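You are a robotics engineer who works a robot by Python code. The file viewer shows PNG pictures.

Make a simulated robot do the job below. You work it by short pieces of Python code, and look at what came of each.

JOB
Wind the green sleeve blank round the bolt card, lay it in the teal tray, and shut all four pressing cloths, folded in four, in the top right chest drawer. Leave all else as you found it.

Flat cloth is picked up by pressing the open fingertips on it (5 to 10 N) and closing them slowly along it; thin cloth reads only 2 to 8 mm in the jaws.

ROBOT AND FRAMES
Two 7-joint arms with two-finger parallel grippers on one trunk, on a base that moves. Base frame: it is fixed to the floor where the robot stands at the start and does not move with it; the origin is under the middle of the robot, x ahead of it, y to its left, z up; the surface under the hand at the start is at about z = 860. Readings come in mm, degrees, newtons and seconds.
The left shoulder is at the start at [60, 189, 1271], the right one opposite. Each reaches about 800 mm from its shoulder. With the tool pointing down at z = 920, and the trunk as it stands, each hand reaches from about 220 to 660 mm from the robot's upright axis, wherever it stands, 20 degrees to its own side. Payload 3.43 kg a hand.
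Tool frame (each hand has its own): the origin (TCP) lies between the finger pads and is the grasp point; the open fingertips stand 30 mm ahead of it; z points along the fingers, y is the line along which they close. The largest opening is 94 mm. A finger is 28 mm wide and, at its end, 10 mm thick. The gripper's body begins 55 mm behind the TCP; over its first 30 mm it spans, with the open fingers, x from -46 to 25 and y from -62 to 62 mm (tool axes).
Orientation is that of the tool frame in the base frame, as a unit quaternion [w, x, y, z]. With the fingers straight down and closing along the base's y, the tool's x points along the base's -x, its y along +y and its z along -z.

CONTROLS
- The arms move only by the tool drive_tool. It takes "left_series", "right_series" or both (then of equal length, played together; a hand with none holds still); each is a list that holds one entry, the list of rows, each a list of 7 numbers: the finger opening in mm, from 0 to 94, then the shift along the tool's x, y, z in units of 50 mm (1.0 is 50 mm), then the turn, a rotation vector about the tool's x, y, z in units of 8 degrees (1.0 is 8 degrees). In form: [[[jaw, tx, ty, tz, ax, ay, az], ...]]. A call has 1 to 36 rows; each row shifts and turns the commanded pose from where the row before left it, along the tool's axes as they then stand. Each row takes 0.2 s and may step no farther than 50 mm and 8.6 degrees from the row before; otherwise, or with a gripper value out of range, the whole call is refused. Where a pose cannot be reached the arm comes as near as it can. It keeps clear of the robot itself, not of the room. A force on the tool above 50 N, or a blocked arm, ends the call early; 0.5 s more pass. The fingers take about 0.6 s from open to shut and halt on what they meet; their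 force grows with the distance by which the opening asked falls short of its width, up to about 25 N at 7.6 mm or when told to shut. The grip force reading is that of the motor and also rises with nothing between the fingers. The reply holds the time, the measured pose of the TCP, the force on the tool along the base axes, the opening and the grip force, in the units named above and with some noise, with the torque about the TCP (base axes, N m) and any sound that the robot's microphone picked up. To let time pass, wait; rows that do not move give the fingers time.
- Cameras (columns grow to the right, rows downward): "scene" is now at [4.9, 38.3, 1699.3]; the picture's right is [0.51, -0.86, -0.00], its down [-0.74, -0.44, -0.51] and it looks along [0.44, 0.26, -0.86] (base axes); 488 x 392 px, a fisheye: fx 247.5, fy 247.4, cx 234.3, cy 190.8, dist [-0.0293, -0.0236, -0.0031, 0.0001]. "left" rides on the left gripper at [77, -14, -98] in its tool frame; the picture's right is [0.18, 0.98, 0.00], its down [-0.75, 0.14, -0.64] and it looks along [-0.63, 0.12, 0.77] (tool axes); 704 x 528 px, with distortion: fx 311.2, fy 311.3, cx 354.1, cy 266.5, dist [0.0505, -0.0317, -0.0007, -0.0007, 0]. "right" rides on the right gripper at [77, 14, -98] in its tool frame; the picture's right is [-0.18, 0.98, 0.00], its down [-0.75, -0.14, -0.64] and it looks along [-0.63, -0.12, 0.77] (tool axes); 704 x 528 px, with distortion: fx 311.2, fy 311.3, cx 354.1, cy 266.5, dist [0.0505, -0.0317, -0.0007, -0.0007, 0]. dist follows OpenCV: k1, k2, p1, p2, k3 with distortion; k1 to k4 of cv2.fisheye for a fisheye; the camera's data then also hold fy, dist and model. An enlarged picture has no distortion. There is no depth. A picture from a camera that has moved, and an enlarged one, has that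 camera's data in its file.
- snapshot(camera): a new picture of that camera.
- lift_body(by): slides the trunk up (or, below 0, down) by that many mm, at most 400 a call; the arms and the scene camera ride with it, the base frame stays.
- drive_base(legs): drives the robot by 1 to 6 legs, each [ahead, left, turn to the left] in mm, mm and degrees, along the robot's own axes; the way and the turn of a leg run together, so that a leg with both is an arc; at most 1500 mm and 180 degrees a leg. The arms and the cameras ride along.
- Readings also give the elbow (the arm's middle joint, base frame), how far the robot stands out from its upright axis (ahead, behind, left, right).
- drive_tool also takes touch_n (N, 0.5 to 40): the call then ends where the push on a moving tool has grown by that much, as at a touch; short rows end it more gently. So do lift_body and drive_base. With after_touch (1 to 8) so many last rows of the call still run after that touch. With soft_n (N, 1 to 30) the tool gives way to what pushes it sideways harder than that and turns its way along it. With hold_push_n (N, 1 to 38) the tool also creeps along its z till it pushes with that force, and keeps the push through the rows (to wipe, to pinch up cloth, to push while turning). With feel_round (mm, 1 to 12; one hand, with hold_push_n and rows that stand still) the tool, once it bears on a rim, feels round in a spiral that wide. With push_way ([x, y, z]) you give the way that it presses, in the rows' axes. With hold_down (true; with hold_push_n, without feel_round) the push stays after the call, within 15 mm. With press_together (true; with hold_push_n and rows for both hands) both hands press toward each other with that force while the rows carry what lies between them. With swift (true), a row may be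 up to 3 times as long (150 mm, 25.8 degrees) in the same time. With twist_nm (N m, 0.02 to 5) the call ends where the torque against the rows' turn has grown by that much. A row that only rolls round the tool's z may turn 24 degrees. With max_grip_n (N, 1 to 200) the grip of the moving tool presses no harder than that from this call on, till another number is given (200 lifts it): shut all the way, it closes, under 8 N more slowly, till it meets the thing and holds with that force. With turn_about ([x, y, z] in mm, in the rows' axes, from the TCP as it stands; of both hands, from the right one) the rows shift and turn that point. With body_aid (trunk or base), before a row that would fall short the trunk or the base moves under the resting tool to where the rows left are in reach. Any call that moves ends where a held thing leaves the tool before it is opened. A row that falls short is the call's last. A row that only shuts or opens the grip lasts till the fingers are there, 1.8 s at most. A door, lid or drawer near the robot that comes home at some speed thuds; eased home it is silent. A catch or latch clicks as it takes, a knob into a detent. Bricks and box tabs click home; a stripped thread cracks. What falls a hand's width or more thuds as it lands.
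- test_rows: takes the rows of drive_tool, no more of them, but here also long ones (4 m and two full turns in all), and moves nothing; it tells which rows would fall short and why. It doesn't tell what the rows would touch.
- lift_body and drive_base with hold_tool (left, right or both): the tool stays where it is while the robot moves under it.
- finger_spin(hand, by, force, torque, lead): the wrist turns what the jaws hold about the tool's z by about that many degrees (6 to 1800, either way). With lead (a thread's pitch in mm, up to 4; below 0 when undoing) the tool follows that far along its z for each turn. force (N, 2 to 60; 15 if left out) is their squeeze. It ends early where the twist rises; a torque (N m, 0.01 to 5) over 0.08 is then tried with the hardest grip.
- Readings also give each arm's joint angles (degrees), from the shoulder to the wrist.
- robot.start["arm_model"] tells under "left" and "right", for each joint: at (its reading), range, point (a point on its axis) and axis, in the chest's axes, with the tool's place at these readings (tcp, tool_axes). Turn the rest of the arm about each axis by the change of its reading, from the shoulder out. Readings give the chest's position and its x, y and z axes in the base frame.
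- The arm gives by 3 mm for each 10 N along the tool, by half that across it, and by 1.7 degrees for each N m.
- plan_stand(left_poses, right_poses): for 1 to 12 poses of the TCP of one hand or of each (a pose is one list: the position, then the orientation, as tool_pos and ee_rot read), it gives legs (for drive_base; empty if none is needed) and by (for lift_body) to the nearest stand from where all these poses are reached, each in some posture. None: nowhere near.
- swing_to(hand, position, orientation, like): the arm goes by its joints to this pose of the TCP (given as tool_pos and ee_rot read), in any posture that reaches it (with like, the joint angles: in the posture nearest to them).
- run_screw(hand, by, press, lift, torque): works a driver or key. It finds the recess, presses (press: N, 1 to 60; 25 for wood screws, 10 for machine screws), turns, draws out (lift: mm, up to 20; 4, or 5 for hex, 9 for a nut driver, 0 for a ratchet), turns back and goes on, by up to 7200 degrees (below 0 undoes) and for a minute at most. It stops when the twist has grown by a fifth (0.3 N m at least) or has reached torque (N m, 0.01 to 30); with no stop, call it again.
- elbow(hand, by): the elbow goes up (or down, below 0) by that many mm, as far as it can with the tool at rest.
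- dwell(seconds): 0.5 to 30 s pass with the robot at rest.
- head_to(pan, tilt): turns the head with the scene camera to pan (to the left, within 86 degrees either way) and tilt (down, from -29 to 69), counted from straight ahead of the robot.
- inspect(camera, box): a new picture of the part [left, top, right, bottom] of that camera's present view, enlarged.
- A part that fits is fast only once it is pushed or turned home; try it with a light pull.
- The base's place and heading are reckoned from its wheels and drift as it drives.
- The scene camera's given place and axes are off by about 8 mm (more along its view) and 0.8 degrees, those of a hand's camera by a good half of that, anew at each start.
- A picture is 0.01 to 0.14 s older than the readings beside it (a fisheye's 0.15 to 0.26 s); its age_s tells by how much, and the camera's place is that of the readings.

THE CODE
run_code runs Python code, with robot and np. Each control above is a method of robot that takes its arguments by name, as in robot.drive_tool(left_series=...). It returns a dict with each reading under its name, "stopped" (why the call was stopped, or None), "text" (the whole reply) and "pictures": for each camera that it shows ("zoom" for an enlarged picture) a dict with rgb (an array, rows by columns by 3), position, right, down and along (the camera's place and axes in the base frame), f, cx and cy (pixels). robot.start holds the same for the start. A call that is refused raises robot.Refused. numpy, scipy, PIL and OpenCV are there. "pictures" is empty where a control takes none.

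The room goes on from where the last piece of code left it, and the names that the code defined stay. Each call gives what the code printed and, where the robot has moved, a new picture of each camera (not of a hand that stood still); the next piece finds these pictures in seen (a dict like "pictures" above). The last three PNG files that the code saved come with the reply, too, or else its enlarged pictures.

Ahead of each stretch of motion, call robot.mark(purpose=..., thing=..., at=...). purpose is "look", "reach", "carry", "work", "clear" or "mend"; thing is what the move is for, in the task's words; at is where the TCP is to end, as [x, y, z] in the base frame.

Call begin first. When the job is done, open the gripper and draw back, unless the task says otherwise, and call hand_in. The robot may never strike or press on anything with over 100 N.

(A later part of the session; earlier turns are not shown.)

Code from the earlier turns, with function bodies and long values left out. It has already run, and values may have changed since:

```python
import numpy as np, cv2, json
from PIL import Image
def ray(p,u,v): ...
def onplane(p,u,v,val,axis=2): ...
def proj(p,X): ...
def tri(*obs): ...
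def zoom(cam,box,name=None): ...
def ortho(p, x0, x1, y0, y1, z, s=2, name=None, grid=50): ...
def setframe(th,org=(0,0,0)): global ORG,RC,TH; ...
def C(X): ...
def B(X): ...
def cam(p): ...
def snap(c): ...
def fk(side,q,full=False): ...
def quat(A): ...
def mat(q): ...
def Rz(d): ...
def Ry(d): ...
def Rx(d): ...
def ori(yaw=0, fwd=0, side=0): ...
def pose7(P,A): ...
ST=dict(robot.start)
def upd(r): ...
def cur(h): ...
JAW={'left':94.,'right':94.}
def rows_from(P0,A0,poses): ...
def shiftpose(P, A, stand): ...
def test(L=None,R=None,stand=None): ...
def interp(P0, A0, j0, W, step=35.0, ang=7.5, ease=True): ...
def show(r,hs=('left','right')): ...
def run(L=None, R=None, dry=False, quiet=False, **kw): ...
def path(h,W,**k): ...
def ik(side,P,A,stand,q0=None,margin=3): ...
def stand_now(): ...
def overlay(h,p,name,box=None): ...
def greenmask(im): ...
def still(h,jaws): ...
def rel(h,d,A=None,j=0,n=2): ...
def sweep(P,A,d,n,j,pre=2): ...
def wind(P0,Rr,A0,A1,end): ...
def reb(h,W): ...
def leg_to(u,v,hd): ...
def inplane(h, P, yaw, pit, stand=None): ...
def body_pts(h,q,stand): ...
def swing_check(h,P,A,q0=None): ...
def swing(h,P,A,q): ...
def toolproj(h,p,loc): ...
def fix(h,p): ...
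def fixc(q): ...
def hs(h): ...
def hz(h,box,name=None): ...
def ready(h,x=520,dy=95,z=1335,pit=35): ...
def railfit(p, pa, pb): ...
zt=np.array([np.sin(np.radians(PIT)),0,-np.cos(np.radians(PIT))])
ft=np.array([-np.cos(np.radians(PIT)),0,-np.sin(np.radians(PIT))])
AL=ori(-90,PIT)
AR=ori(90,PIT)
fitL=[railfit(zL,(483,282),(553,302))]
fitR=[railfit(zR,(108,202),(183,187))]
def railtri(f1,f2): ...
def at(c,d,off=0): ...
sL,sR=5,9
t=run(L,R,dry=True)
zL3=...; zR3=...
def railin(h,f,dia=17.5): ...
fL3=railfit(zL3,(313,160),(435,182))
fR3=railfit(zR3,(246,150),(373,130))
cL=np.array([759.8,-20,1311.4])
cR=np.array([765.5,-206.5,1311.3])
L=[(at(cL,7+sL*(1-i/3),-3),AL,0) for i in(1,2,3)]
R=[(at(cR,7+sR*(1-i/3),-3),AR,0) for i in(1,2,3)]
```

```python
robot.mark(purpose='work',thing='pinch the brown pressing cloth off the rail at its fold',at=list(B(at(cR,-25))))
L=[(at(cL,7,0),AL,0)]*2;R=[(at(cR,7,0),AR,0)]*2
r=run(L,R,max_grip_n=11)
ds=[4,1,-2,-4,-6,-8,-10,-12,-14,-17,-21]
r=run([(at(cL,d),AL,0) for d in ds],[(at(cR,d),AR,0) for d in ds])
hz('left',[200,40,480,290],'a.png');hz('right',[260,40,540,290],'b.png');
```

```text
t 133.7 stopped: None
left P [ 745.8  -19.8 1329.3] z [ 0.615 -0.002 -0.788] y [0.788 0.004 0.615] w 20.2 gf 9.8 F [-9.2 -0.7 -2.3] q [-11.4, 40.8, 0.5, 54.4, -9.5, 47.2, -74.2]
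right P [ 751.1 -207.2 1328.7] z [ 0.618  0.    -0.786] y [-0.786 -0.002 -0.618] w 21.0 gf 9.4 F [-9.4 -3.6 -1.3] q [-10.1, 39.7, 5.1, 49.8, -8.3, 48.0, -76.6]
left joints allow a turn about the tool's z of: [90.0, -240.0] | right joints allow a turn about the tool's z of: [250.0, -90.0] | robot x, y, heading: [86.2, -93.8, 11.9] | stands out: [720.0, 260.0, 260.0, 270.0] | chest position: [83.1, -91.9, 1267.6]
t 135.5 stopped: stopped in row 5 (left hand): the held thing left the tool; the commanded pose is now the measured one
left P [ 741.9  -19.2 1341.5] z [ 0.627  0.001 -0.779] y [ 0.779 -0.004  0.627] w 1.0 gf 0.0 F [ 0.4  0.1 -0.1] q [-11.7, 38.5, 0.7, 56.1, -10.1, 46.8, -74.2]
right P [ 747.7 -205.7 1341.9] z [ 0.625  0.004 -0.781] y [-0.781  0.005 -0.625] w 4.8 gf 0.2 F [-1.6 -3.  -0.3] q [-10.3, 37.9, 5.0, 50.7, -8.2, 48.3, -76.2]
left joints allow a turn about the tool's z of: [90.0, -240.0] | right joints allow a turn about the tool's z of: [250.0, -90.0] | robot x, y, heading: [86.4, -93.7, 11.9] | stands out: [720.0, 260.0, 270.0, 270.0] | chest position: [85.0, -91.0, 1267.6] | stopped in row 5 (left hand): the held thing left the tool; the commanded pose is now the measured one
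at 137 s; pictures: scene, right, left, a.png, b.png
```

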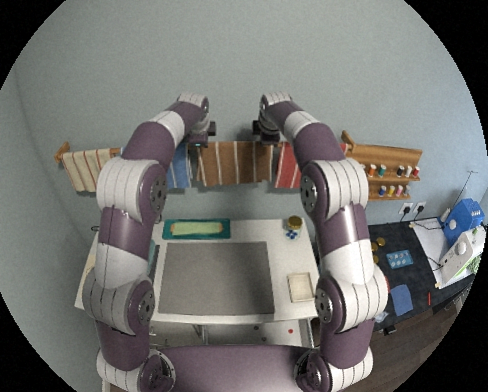

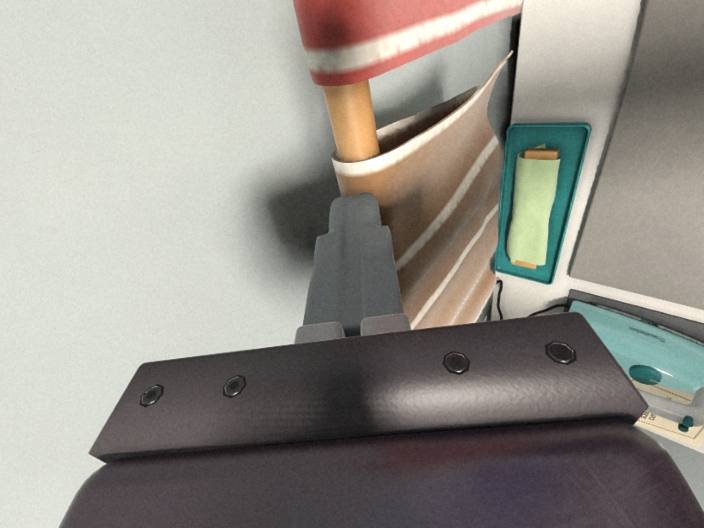

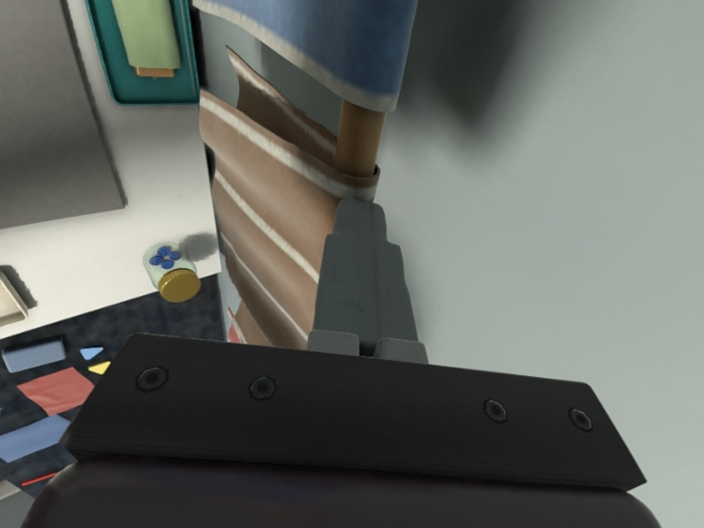

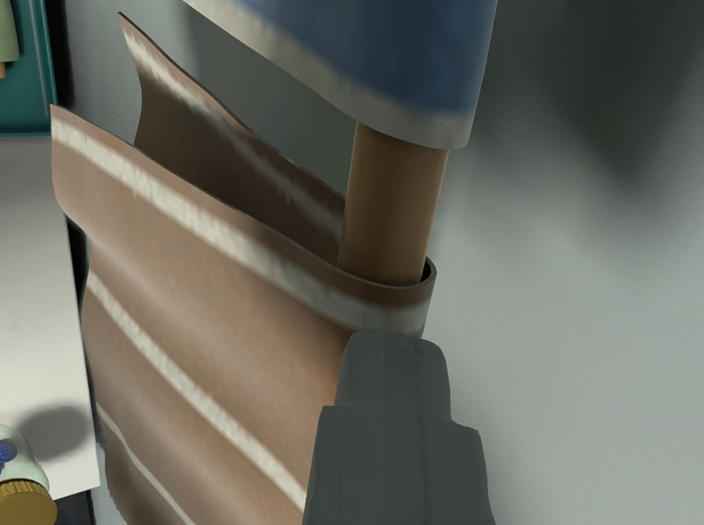

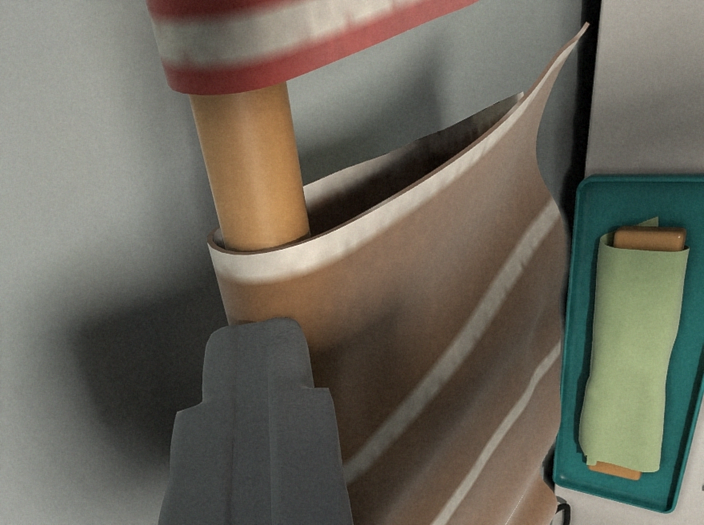

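```python
CMD={}
def resync(*hs_):
    for h in (hs_ or ('left','right')): CMD[h]=cur(h)
resync()
def run(L=None,R=None,dry=False,quiet=False,**kw):
    ser={};n=max(len(x) for x in (L,R) if x is not None);act=[(h,W) for h,W in(('left',L),('right',R)) if W is not None]
    for h,W in act:
        P,A=cur(h);Pc,Ac=CMD[h];f=np.linalg.norm(np.array(ST[h+'_force']))
        if np.linalg.norm(P-Pc)>(2.0 if f<4.5 else 8): CMD[h]=(P,A)   # stale: take the measured pose
        W=list(W)+[W[-1]]*(n-len(W));ser[h+'_series']=[rows_from(*CMD[h],W)]
    if dry:
        t=robot.test_rows(**ser)['text'];print(n,'rows:',t);return t
    r=upd(robot.drive_tool(**ser,**kw))
    for h,W in act:
        JAW[h]=W[-1][2]
        if r['stopped'] or 'hold_push_n' in kw or 'soft_n' in kw:
            P,A=cur(h)
            if 'hold_push_n' in kw: P=P+A[:,2]*0.3*kw['hold_push_n']
            CMD[h]=(P,A)
        else: CMD[h]=(np.array(W[-1][0],float),W[-1][1])
    if not quiet: show(r,[h for h,W in act])
    return r
def path(h,W,**k): return interp(*cur(h),JAW[h],W,**k)
def show(r,hs=('left','right')):
    print('t',r.get('clock'),'stopped:',r['stopped'])
    for h in hs:
        P,A=cur(h)
        print(h,'P',P.round(1),'z',A[:,2].round(2),'w',ST[h+'_width'],'gf',ST[h+'_finger_force'],'F',(np.array(ST[h+'_force'])@RC).round(1),'q',np.round(ST[h+'_joint angles']).astype(int))
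    extra=[l for l in r['text'].split('\n') if not l.startswith(('left','right','clock','chest','head pan','trunk travel','robot x','stands out','stopped'))]
    if extra: print(' | '.join(extra))
robot.mark(purpose='mend',thing='brown pressing cloth, missed at the rail',at=list(B(at(cR,8))))
r=run([(at(cL,-16),AL,20),(at(cL,-16),AL,46)],[(at(cR,-16),AR,20),(at(cR,-16),AR,46)],max_grip_n=200)
r=upd(robot.dwell(seconds=1.0))
zL4=hz('left',[170,20,450,260],'a.png');zR4=hz('right',[270,20,550,260],'b.png');zS4=cam(zoom('scene',[185,130,285,205],'c.png'))
```

```text
t 137.7 stopped: None
left P [ 730.8  -20.6 1347.5] z [ 0.62  0.   -0.78] w 45.5 gf 0.1 F [0.4 0.1 0.2] q [-12  36   1  58 -10  47 -74]
right P [ 737.  -206.7 1347.3] z [ 0.62 -0.   -0.79] w 46.2 gf 0.1 F [-1.1 -3.2  0.1] q [-10  35   6  53  -9  48 -76]
at 139 s; pictures: scene, right, left, a.png, b.png, c.png
```

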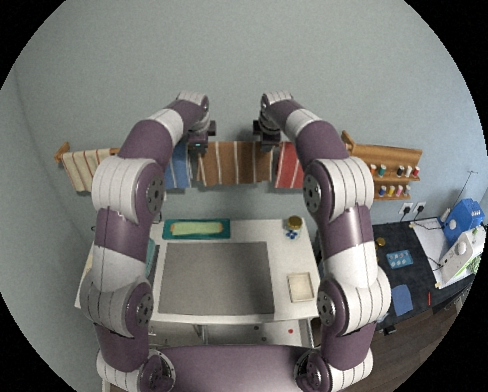

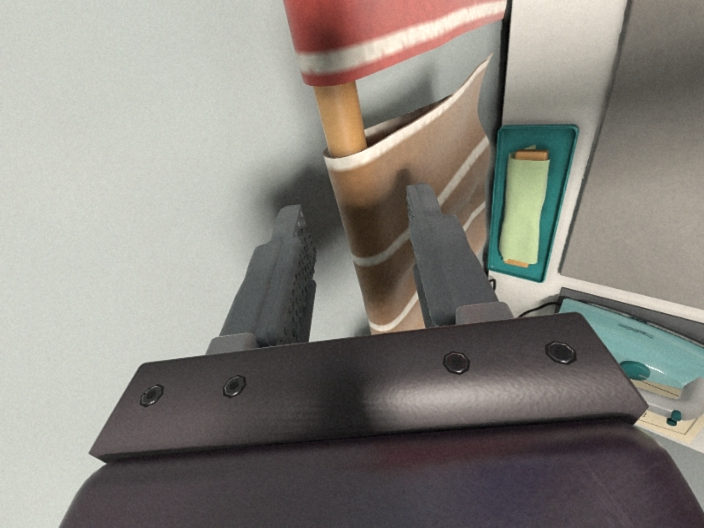

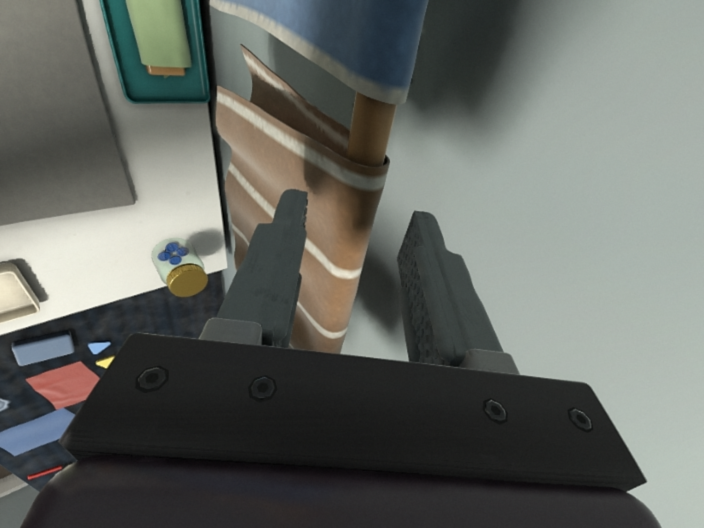

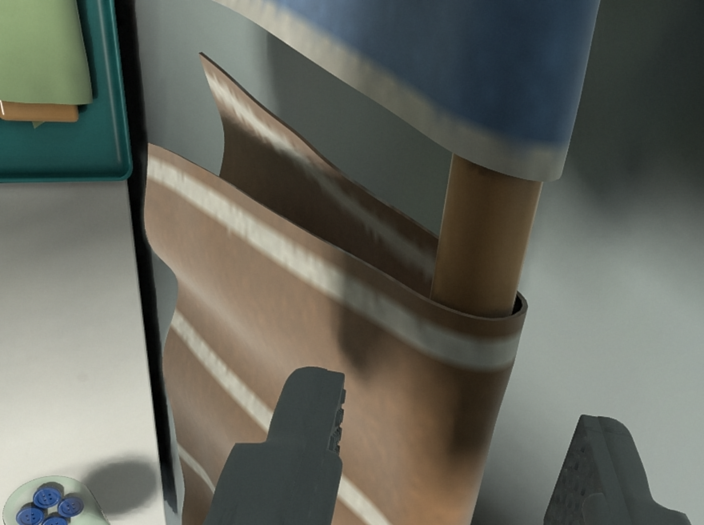

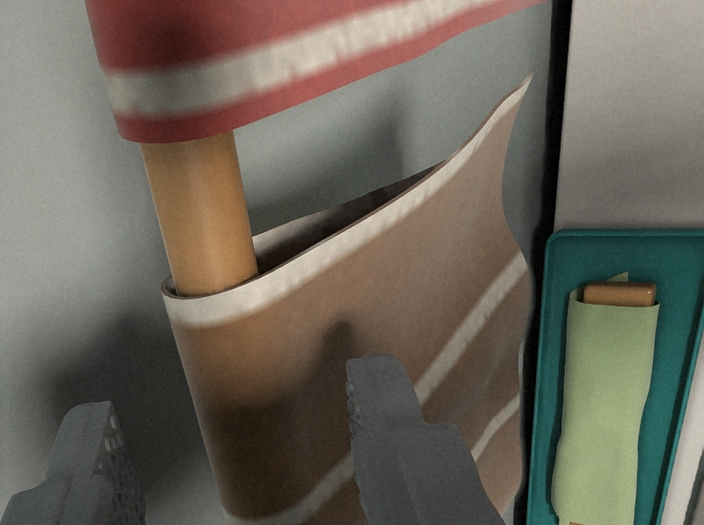

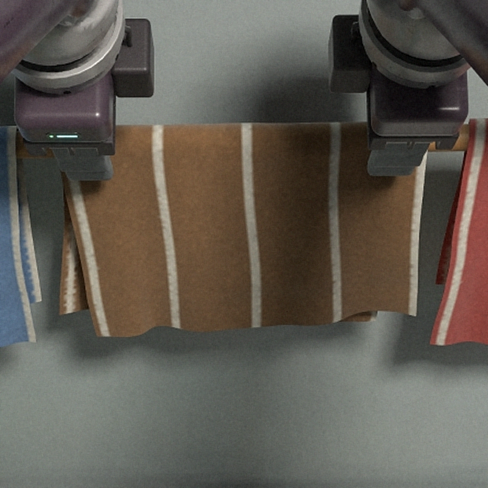

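```python
print('rail by scene',onplane(zS4,35,143,759,0).round(),onplane(zS4,447,136,759,0).round())
for nm,q,u in(('front L',(99,337),750),('back L',(59,315),768),('front R',(417,316),750),('back R',(377,320),768),('front mid',(256,327),750)):
    print(nm,onplane(zS4,*q,u,0).round())
print('front L',tri((zS4,99,337),(zL4,149,142)),'back L',tri((zS4,59,315),(zL4,202,52)),'front R',tri((zS4,417,316),(zR4,533,73)))
print('edges',onplane(zL4,470,318,1320).round(1),onplane(zR4,210,297,1320).round(1))
print(railin('left',railfit(zL4,(442,220),(528,238))),railin('right',railfit(zR4,(156,205),(243,190))))
```

```text
rail by scene [ 759.   29. 1312.] [ 759. -242. 1317.]
front L [ 7.50e+02 -1.00e+00  1.15e+03]
back L [ 768.   30. 1157.]
front R [ 750. -236. 1171.]
back R [ 768. -210. 1152.]
front mid [ 750. -118. 1160.]
front L (array([ 748.8,   -4.6, 1154.1]), [3.6, 3.6]) back L (array([ 763.5,   24.6, 1163.7]), [4.8, 4.8]) front R (array([ 754.9, -237.3, 1166.6]), [0.4, 0.4])
edges [ 752.     3.6 1320. ] [ 759.9 -231.5 1320. ]
(array([ 760.7,  -20.6, 1310.2]), 'depth from tips', np.float64(-17.7), 'toward front', np.float64(-0.4)) (array([ 768.5, -206.7, 1308.1]), 'depth from tips', np.float64(-20.1), 'toward front', np.float64(-0.7))
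at 139 s; pictures: none, as the robot has not moved
```

```python
cL=np.array([759.8,-18,1311.0]);cR=np.array([765.8,-208,1310.5])
F0={h:np.array(ST[h+'_force'])@RC for h in('left','right')}
def lat(h):
    f=np.array(ST[h+'_force'])@RC-F0[h];return float(f@ft),float(f@zt)
sR=16
L=[(at(cL,-4),AL,46),(at(cL,9),AL,46),(at(cL,9),AL,34),(at(cL,9),AL,0)]
R=[(at(cR,3),AR,46),(at(cR,9+sR,2),AR,46),(at(cR,9+sR,3.5),AR,34),(at(cR,9+sR,3.5),AR,0)]
r=run(L,R,max_grip_n=4);print(lat('left'),lat('right'))
R=[(at(cR,9+sR*(1-i/4),3.5),AR,0) for i in(1,2,3,4)]
r=run(R=R);print(lat('left'),lat('right'))
hz('left',[170,20,450,290],'a.png');hz('right',[270,20,550,290],'b.png');zS5=cam(zoom('scene',[185,130,285,205],'c.png'))
```

```text
t 141.2 stopped: None
left P [ 746.9  -18.4 1327.6] z [ 0.62 -0.   -0.79] w 22.0 gf 2.6 F [0.1 0.1 0.8] q [-11  40   1  55 -10  46 -74]
right P [ 761.5 -207.8 1314.1] z [ 0.62 -0.   -0.78] w 22.2 gf 3.6 F [ 3.8 -2.5  3.7] q [-10  41   6  49  -8  46 -77]
(-0.19972578433010488, -0.7322698660109137) (-6.332474088200557, 0.3790054110760424)
t 142.8 stopped: None
right P [ 752.2 -207.9 1325.6] z [ 0.62  0.   -0.78] w 22.0 gf 3.4 F [ 5.1 -2.4  2.9] q [-10  38   6  52  -9  46 -76]
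(-0.1523162489801709, -1.023113897553695) (-6.907507643596719, 1.8434854347241818)
at 143 s; pictures: scene, right, left, a.png, b.png, c.png
```

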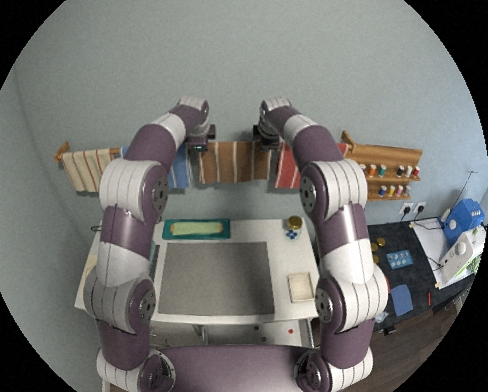

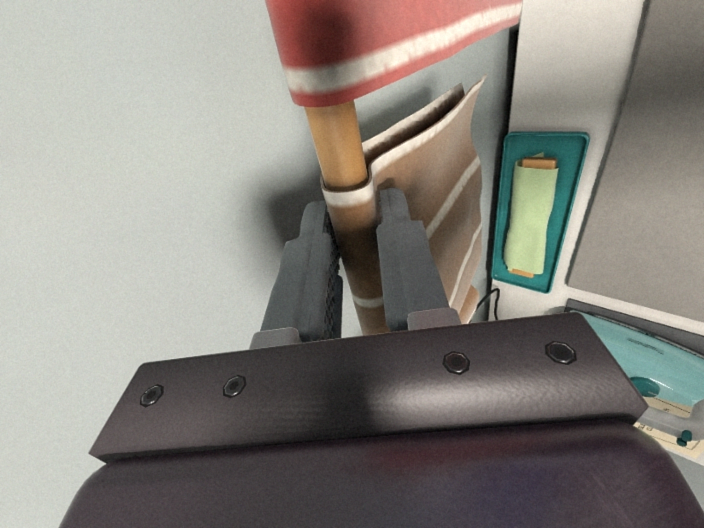

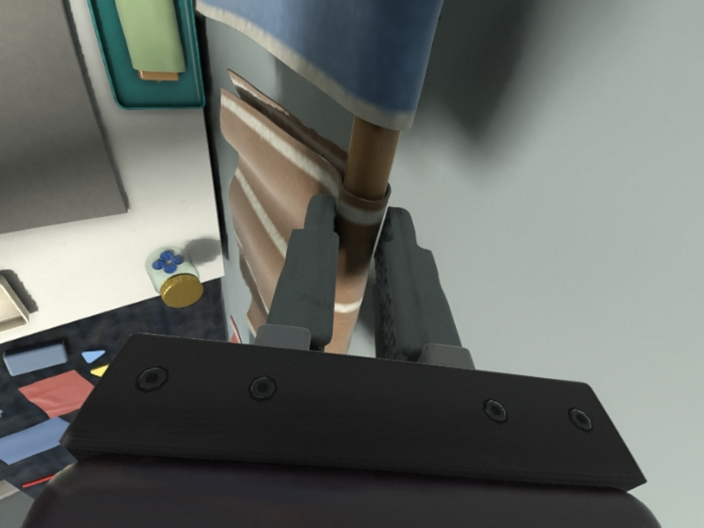

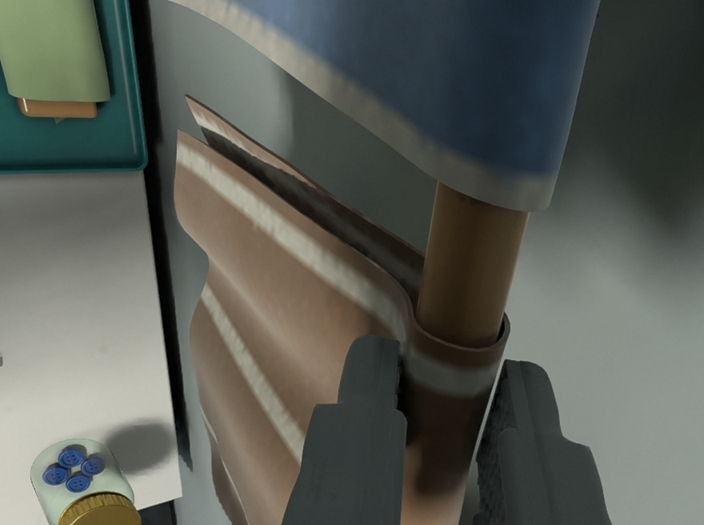

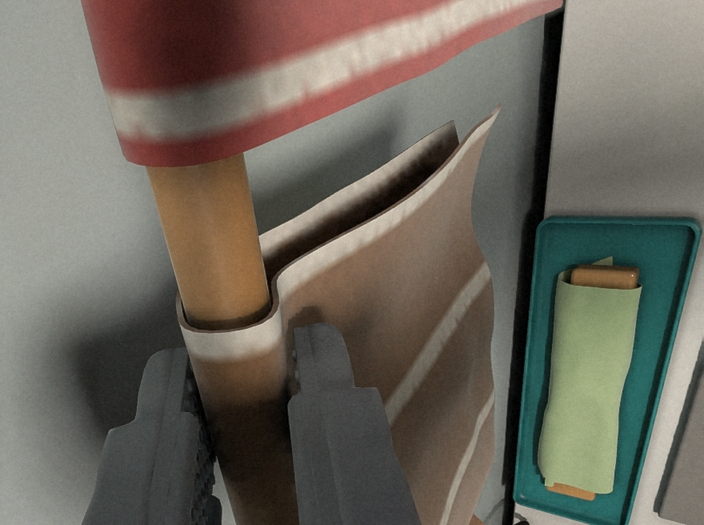

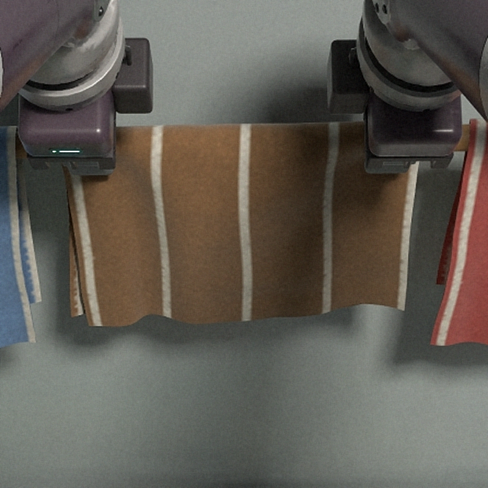

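```python
off={'left':0.,'right':0.7}
r=run([(at(cL,9,off['left']),AL,0)]*2,[(at(cR,9,off['right']),AR,0)]*2,max_grip_n=16);print(lat('left'),lat('right'))
for h in off: off[h]+=0.33*lat(h)[0]
print(off)
ds=[7,5,3]
r=run([(at(cL,d,off['left']),AL,0) for d in ds],[(at(cR,d,off['right']),AR,0) for d in ds]);print(lat('left'),lat('right'))
hz('left',[250,110,470,290],'a.png');hz('right',[250,110,470,290],'b.png');
```

```text
t 144.1 stopped: None
left P [ 746.6  -18.4 1328.2] z [ 0.61 -0.   -0.79] w 21.0 gf 14.1 F [-0.1  0.2  1.1] q [-11  40   1  55 -10  47 -74]
right P [ 752.6 -207.8 1326.4] z [ 0.62  0.   -0.79] w 20.5 gf 15.0 F [ 0.1 -2.9 -0.2] q [-10  39   6  51  -8  47 -77]
(-0.24664972614572672, -1.0763143292531043) (-1.0534061234740575, 1.2037165276662152)
{'left': -0.08139440962808982, 'right': 0.35237597925356096}
t 146.8 stopped: None
left P [ 740.1  -18.4 1337. ] z [ 0.62  0.   -0.78] w 3.5 gf 14.4 F [-1.6  0.2  6.1] q [-11  40   1  55 -10  47 -74]
right P [ 744.1 -207.3 1336.7] z [ 0.62 -0.   -0.78] w 11.2 gf 16.2 F [-6.1 -2.8  6.2] q [-10  38   5  51  -8  48 -76]
(-2.1196198663352535, -5.95808075520965) (-0.09521153700392547, -7.666623706603952)
at 148 s; pictures: scene, right, left, a.png, b.png
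```

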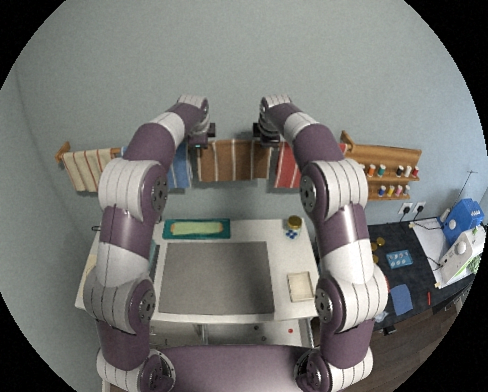

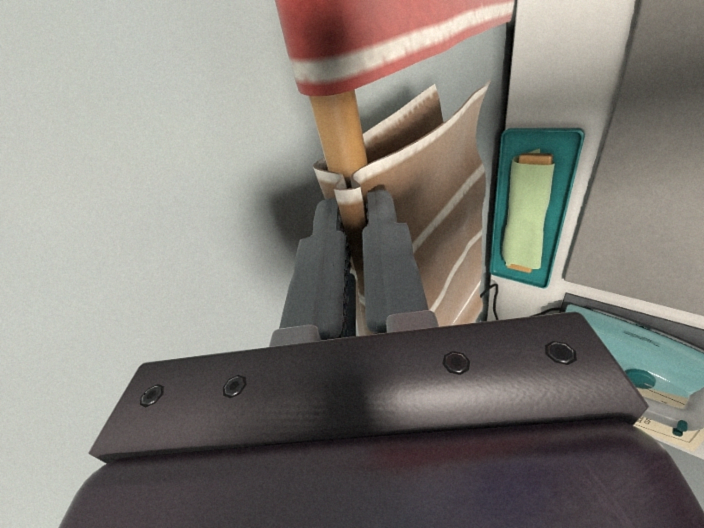

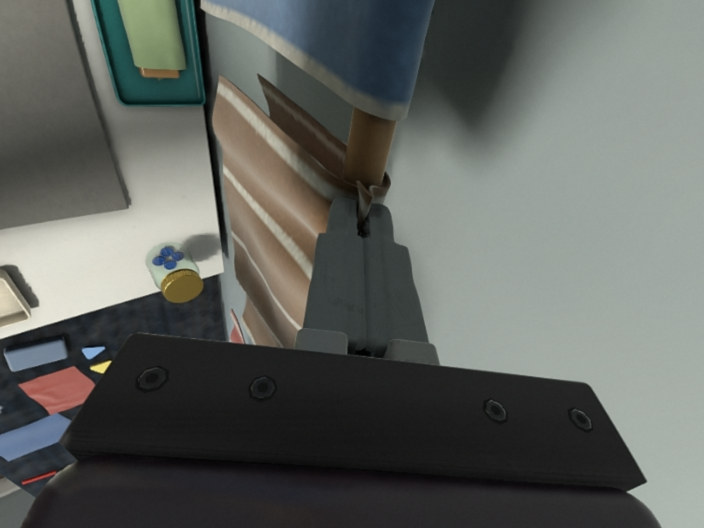

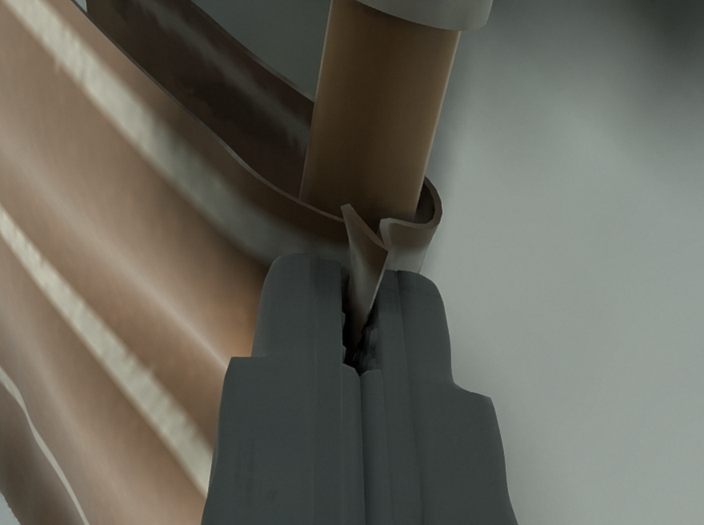

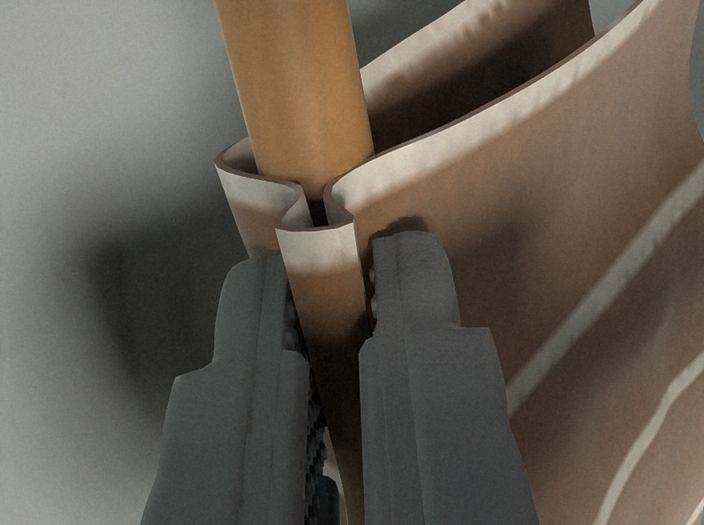

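```python
robot.mark(purpose='carry',thing='brown pressing cloth',at=list(B([415,-205,925])))
r=run([(at(cL,-8),AL,0),(at(cL,-14),AL,0)],[(at(cR,-8),AR,0),(at(cR,-14),AR,0)],max_grip_n=200)
if all(2<ST[h+'_width']<8 for h in('left','right')):
    def pair(u,z,pit,vc=-113,half=95,j=0,n=None):
        a=([u,vc+half,z],ori(-90,pit),j);b=([u+4,vc-half,z],ori(90,pit),j)
        return (a+(n,),b+(n,)) if n else (a,b)
    W=[pair(700,1385,42,n=3),pair(650,1415,44,n=4),pair(615,1420,44,n=3),pair(590,1395,40,n=2)]
    L=path('left',[w[0] for w in W]);R=path('right',[w[1] for w in W])
    t=run(L,R,dry=True)
    if 'short' not in t:
        r=run(L,R)
        zoom('scene',[165,100,305,220],'a.png')
```

```text
t 148.9 stopped: None
left P [ 732.3  -18.4 1345.5] z [ 0.62 -0.   -0.79] w 2.8 gf 25.2 F [ 0.7 -0.5  0. ] q [-12  36   1  58 -10  47 -74]
right P [ 738.4 -208.3 1345.3] z [ 0.62 -0.   -0.79] w 9.5 gf 25.1 F [-1.6 -1.9 -0.1] q [-10  35   6  53  -9  48 -76]
at 149 s; pictures: scene, right, left
```

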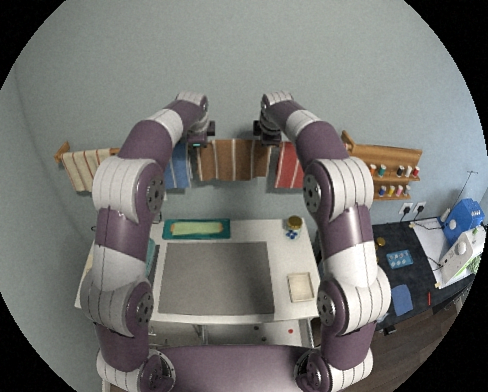

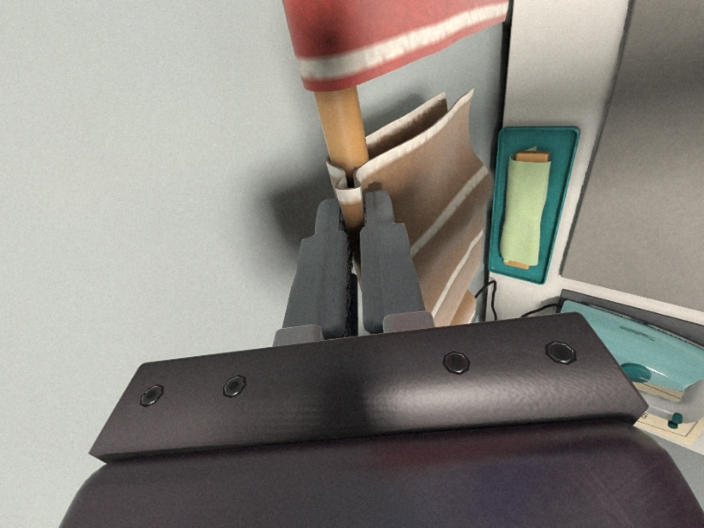

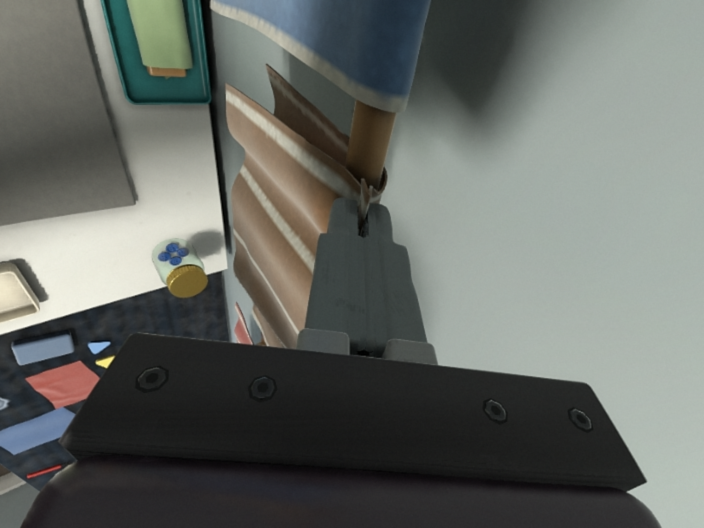

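```python
def pair(u,z,pit,vc=-113,half=94,j=0,n=None,du=4):
    a=([u,vc+half,z],ori(-90,pit),j);b=([u+du,vc-half,z],ori(90,pit),j)
    return (a+(n,),b+(n,)) if n else (a,b)
def pairs(W): return path('left',[w[0] for w in W]),path('right',[w[1] for w in W])
L,R=pairs([pair(700,1385,42,n=3),pair(650,1415,44,n=4),pair(615,1420,44,n=3),pair(590,1395,40,n=2)])
t=run(L,R,dry=True)
if 'short' not in t:
    r=run(L,R)
    zoom('scene',[165,100,305,220],'a.png')
```

```text
12 rows: every row is in reach
t 154.2 stopped: None
left P [ 588.8  -18.3 1395.2] z [ 0.64 -0.   -0.77] w 2.5 gf 24.7 F [ 0.5 -0.1  0.1] q [-16   4   8  90 -16  40 -65]
right P [ 592.7 -207.  1395.1] z [ 0.64  0.   -0.76] w 9.5 gf 24.7 F [-1.5 -2.6  0.2] q [-15   1  15  86 -14  41 -68]
at 155 s; pictures: scene, right, left, a.png
```

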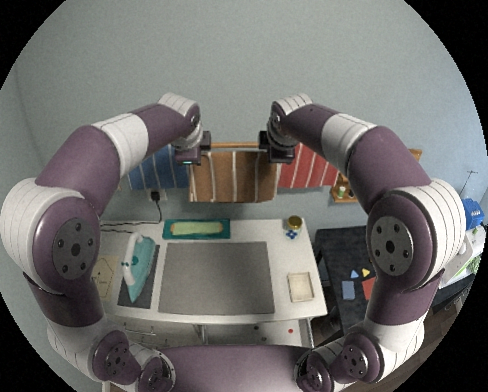

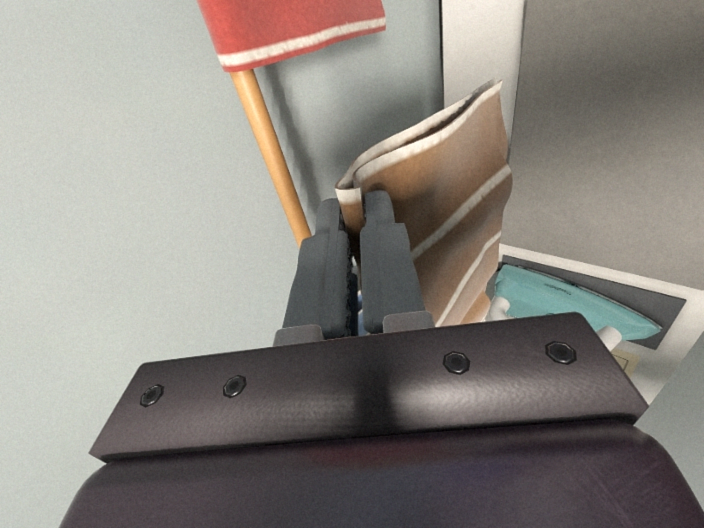

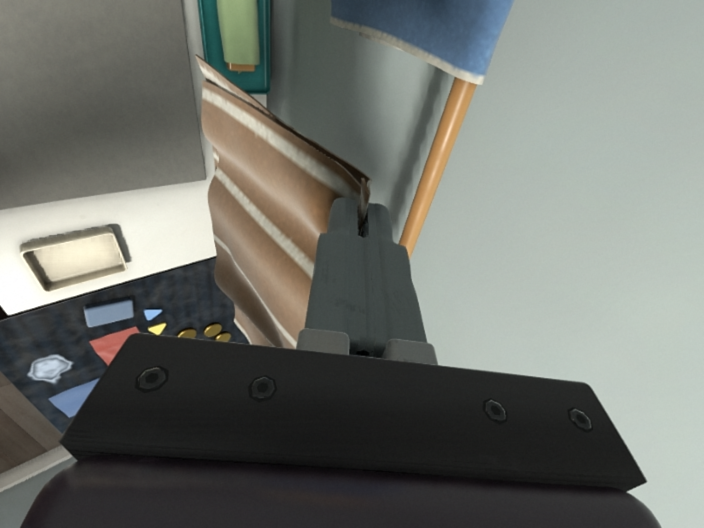

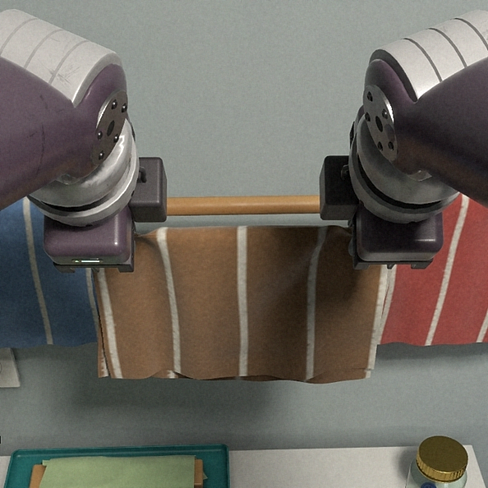

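```python
def laydown_rows(vc,half,du=2):
    W=[pair(610,1095,9,vc,half,n=9,du=du),pair(596,1058,7,vc,half,n=2,du=du),pair(560,1022,4,vc,half,n=2,du=du),pair(500,972,1,vc,half,n=3,du=du),pair(450,932,0,vc,half,n=3,du=du),pair(424,914,0,vc,half,n=2,du=du)]
    return pairs(W)
L,R=laydown_rows(-113,94)
t=run(L,R,dry=True)
if 'short' not in t:
    r=run(L,R)
    zoom('scene',[170,215,310,335],'a.png')
```

```text
21 rows: every row is in reach
t 162.9 stopped: None
left P [424.  -17.8 913.5] z [ 0. -0. -1.] w 2.8 gf 25.7 F [ 0.7 -0.7  0.7] q [-18  40  39  97   0   3 -72]
right P [ 425.3 -206.8  913.7] z [ 0. -0. -1.] w 9.5 gf 24.9 F [-0.1  0.3  0.2] q [-16  36  45  93  -2   5 -72]
at 163 s; pictures: scene, right, left, a.png
```

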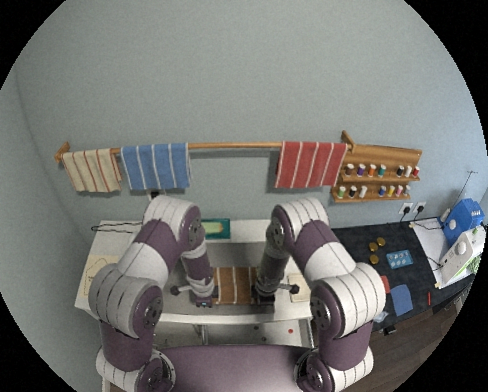

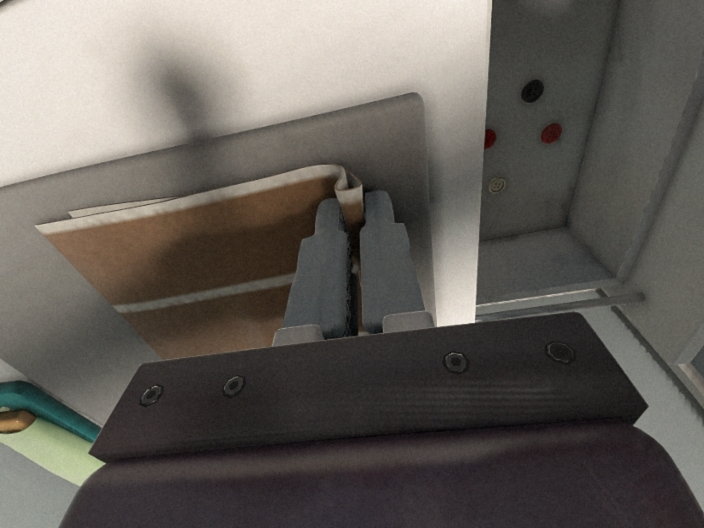

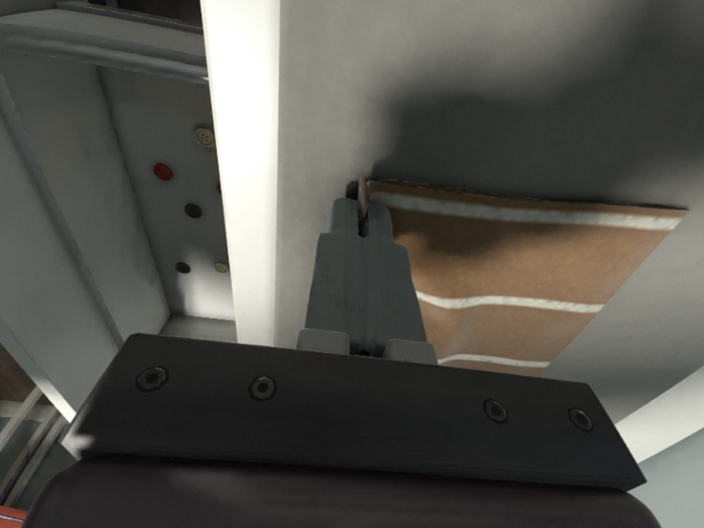

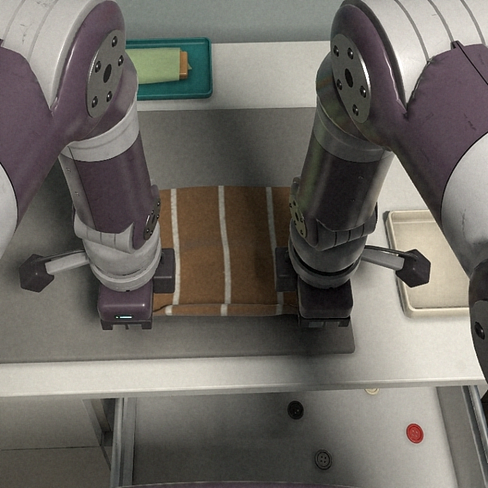

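```python
pl=hs('left');pr=hs('right')
print('left edge',onplane(pl,372,180,879).round(),onplane(pl,688,210,879).round(),'hem',onplane(pl,605,305,879).round(),onplane(pl,548,365,879).round())
print('right edge',onplane(pr,330,165,879).round(),'top',onplane(pr,35,225,879).round(),'bottom',onplane(pr,69,212,877).round())
robot.mark(purpose='clear',thing='brown pressing cloth, folded once',at=list(B([395,-205,950])))
def release_rows(vc,half,u0=424,z0=913):
    return [pair(u0-5,z0-1,0,vc,half,16,1,1),pair(u0-15,z0-1,0,vc,half,20,1,1),pair(u0-27,z0,0,vc,half,24,1,1),pair(u0-33,z0+22,0,vc,half,28,1,1)]
W=release_rows(-113,94)
L=path('left',[w[0] for w in W]+[([420,-20,990],ori(-105),30,2),([500,-45,1005],ori(-150),30,6)])
R=path('right',[w[1] for w in W]+[([392,-207,990],ori(75),30,2),([395,-190,1005],ori(30),30,6)])
t=run(L,R,dry=True)
if 'short' not in t:
    r=run(L,R)
    pl=hs('left');pr=hs('right')
    Image.fromarray(np.hstack([ortho(pl,370,620,-270,40,879,1.8,None,20),ortho(pr,370,620,-270,40,879,1.8,None,20)])).save('a.png')
```

```text
left edge [428.   1. 879.] [580.  13. 879.] hem [586. -53. 879.] [ 589. -119.  879.]
right edge [ 434. -230.  879.] top [ 585. -226.  879.] bottom [ 565. -229.  877.]
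12 rows: every row is in reach
t 165.7 stopped: None
left P [ 500.2  -44.1 1004.9] z [ 0. -0. -1.] w 30.8 gf 0.1 F [-0.1 -0.2  0. ] q [ -18   37   24   94    0   25 -132]
right P [ 394.7 -189.9 1004.8] z [-0. -0. -1.] w 28.5 gf 0.1 F [-0.1 -0.1 -0.1] q [-21  13  49 103   0  14  -9]
at 166 s; pictures: scene, right, left, a.png
```

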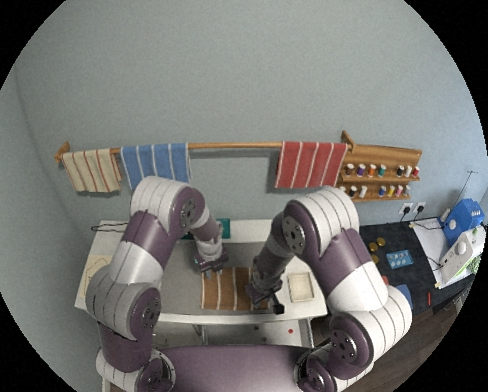

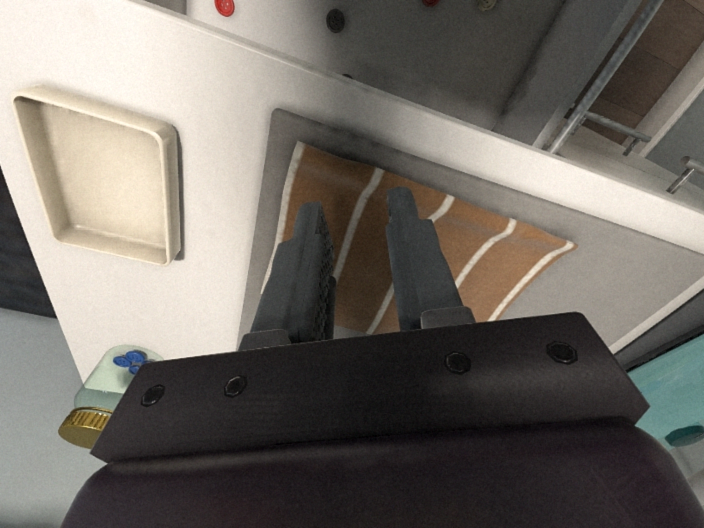

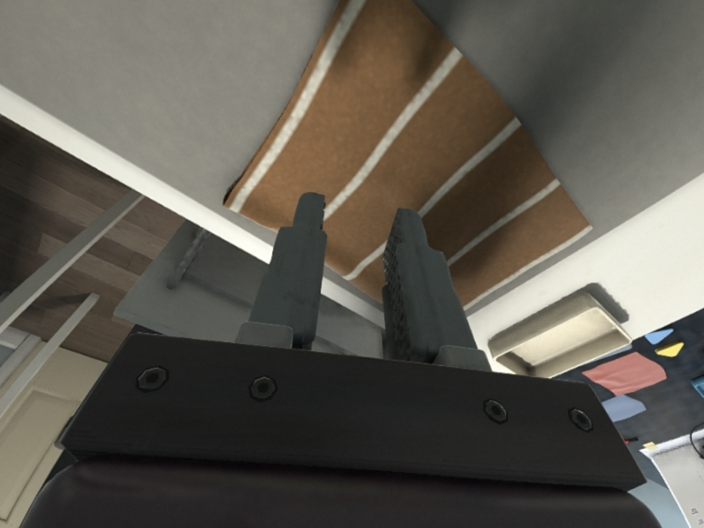

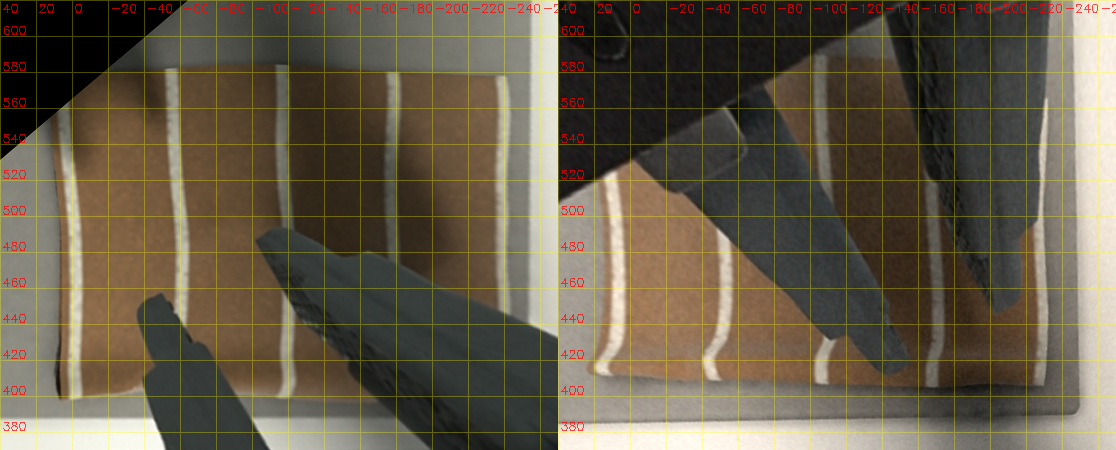

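```python
robot.mark(purpose='reach',thing='middle line of the brown pressing cloth',at=list(B([424,-112,908])))
AL=ori(-180);AR=ori(0)
L=path('left',[([548,-114,950],AL,34,4),([548,-114.5,920],AL,34,2)])
R=path('right',[([420,-112,950],AR,34,4),([424,-110,920],AR,34,2)])
t=run(L,R,dry=True)
if 'short' not in t:
    r=run(L,R)
    pl=hs('left');pr=hs('right')
    Image.fromarray(np.hstack([ortho(pl,480,620,-250,20,880,2.2,None,10),ortho(pr,380,520,-250,20,880,2.2,None,10)])).save('a.png')
```

```text
6 rows: every row is in reach
t 167.3 stopped: None
left P [ 548.1 -114.   919.9] z [ 0.  0. -1.] w 33.8 gf 0.1 F [ 0.1 -0.2  0.3] q [ -25   60   19   70    0   30 -154]
right P [ 423.8 -110.3  919.5] z [-0.  0. -1.] w 34.5 gf 0.1 F [ 0.1 -0.   0.2] q [-32  36  47  83   0  14  32]
at 167 s; pictures: scene, right, left, a.png
```

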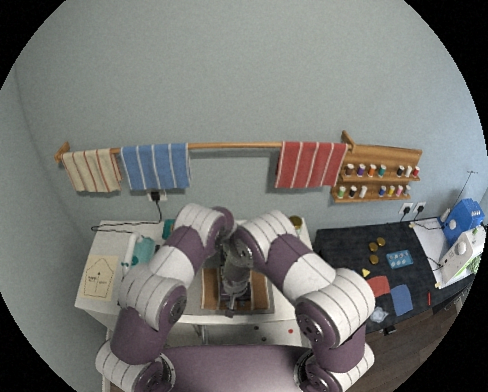

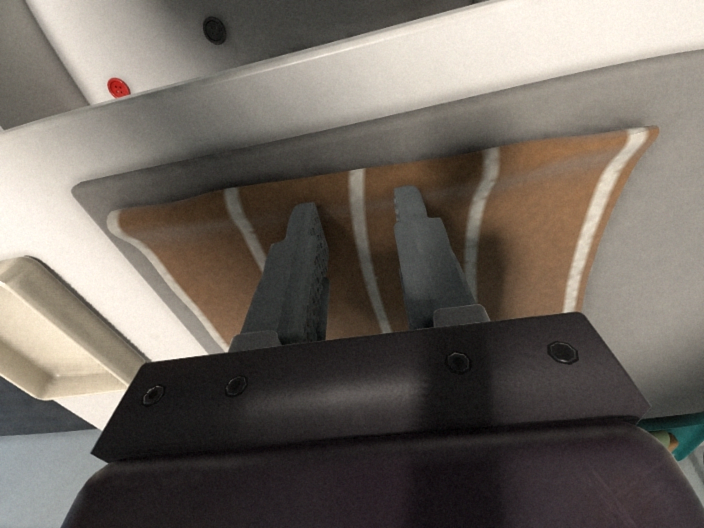

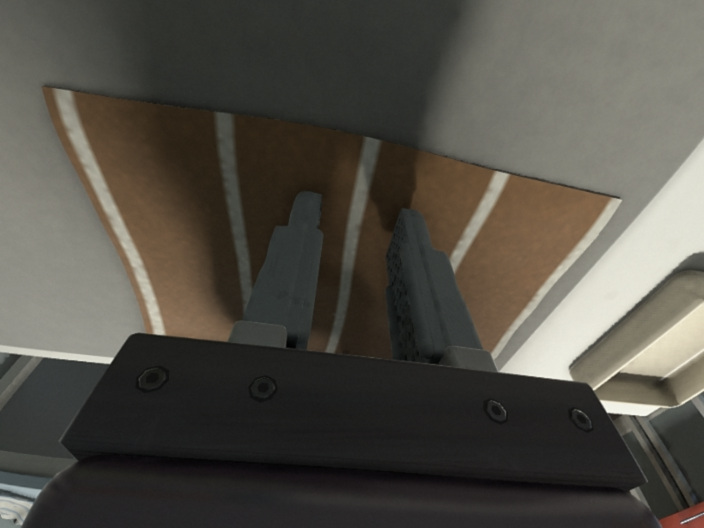

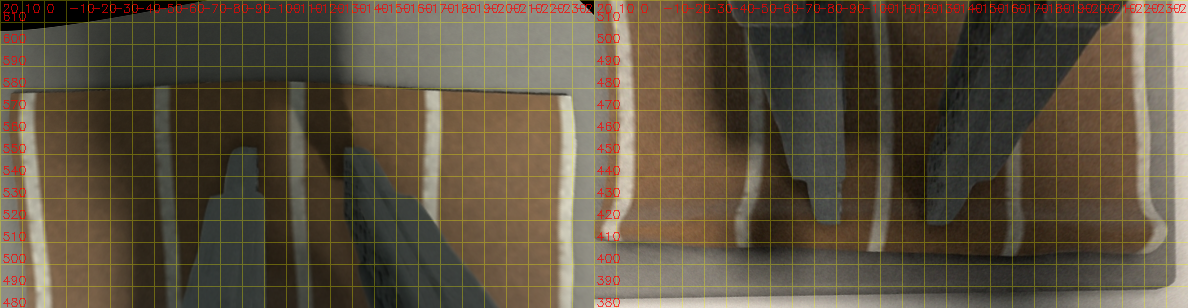

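```python
r=run(path('left',[([548,-114,911],AL,34,2)]),path('right',[([424,-108.5,912],AR,34,2)]),quiet=True)
def stillc(h,jaws):
    P,A=CMD[h];return [(P,A,j) for j in jaws]
J=[34,34,34,29,24,19,14,0,0]
r=run(stillc('left',J),stillc('right',J),hold_push_n=7)
hz('left',[230,90,490,300],'a.png');hz('right',[230,100,490,310],'b.png');
```

```text
t 175.1 stopped: None
left P [ 548.6 -113.5  907.1] z [ 0. -0. -1.] w 3.5 gf 2.5 F [-0.5  1.   6.9] q [ -25   63   19   68    0   30 -155]
right P [ 423.9 -107.9  906.9] z [ 0.  0. -1.] w 3.5 gf 24.7 F [-1.1  0.1  6.8] q [-32  39  47  81   0  13  32]
at 175 s; pictures: scene, right, left, a.png, b.png
```

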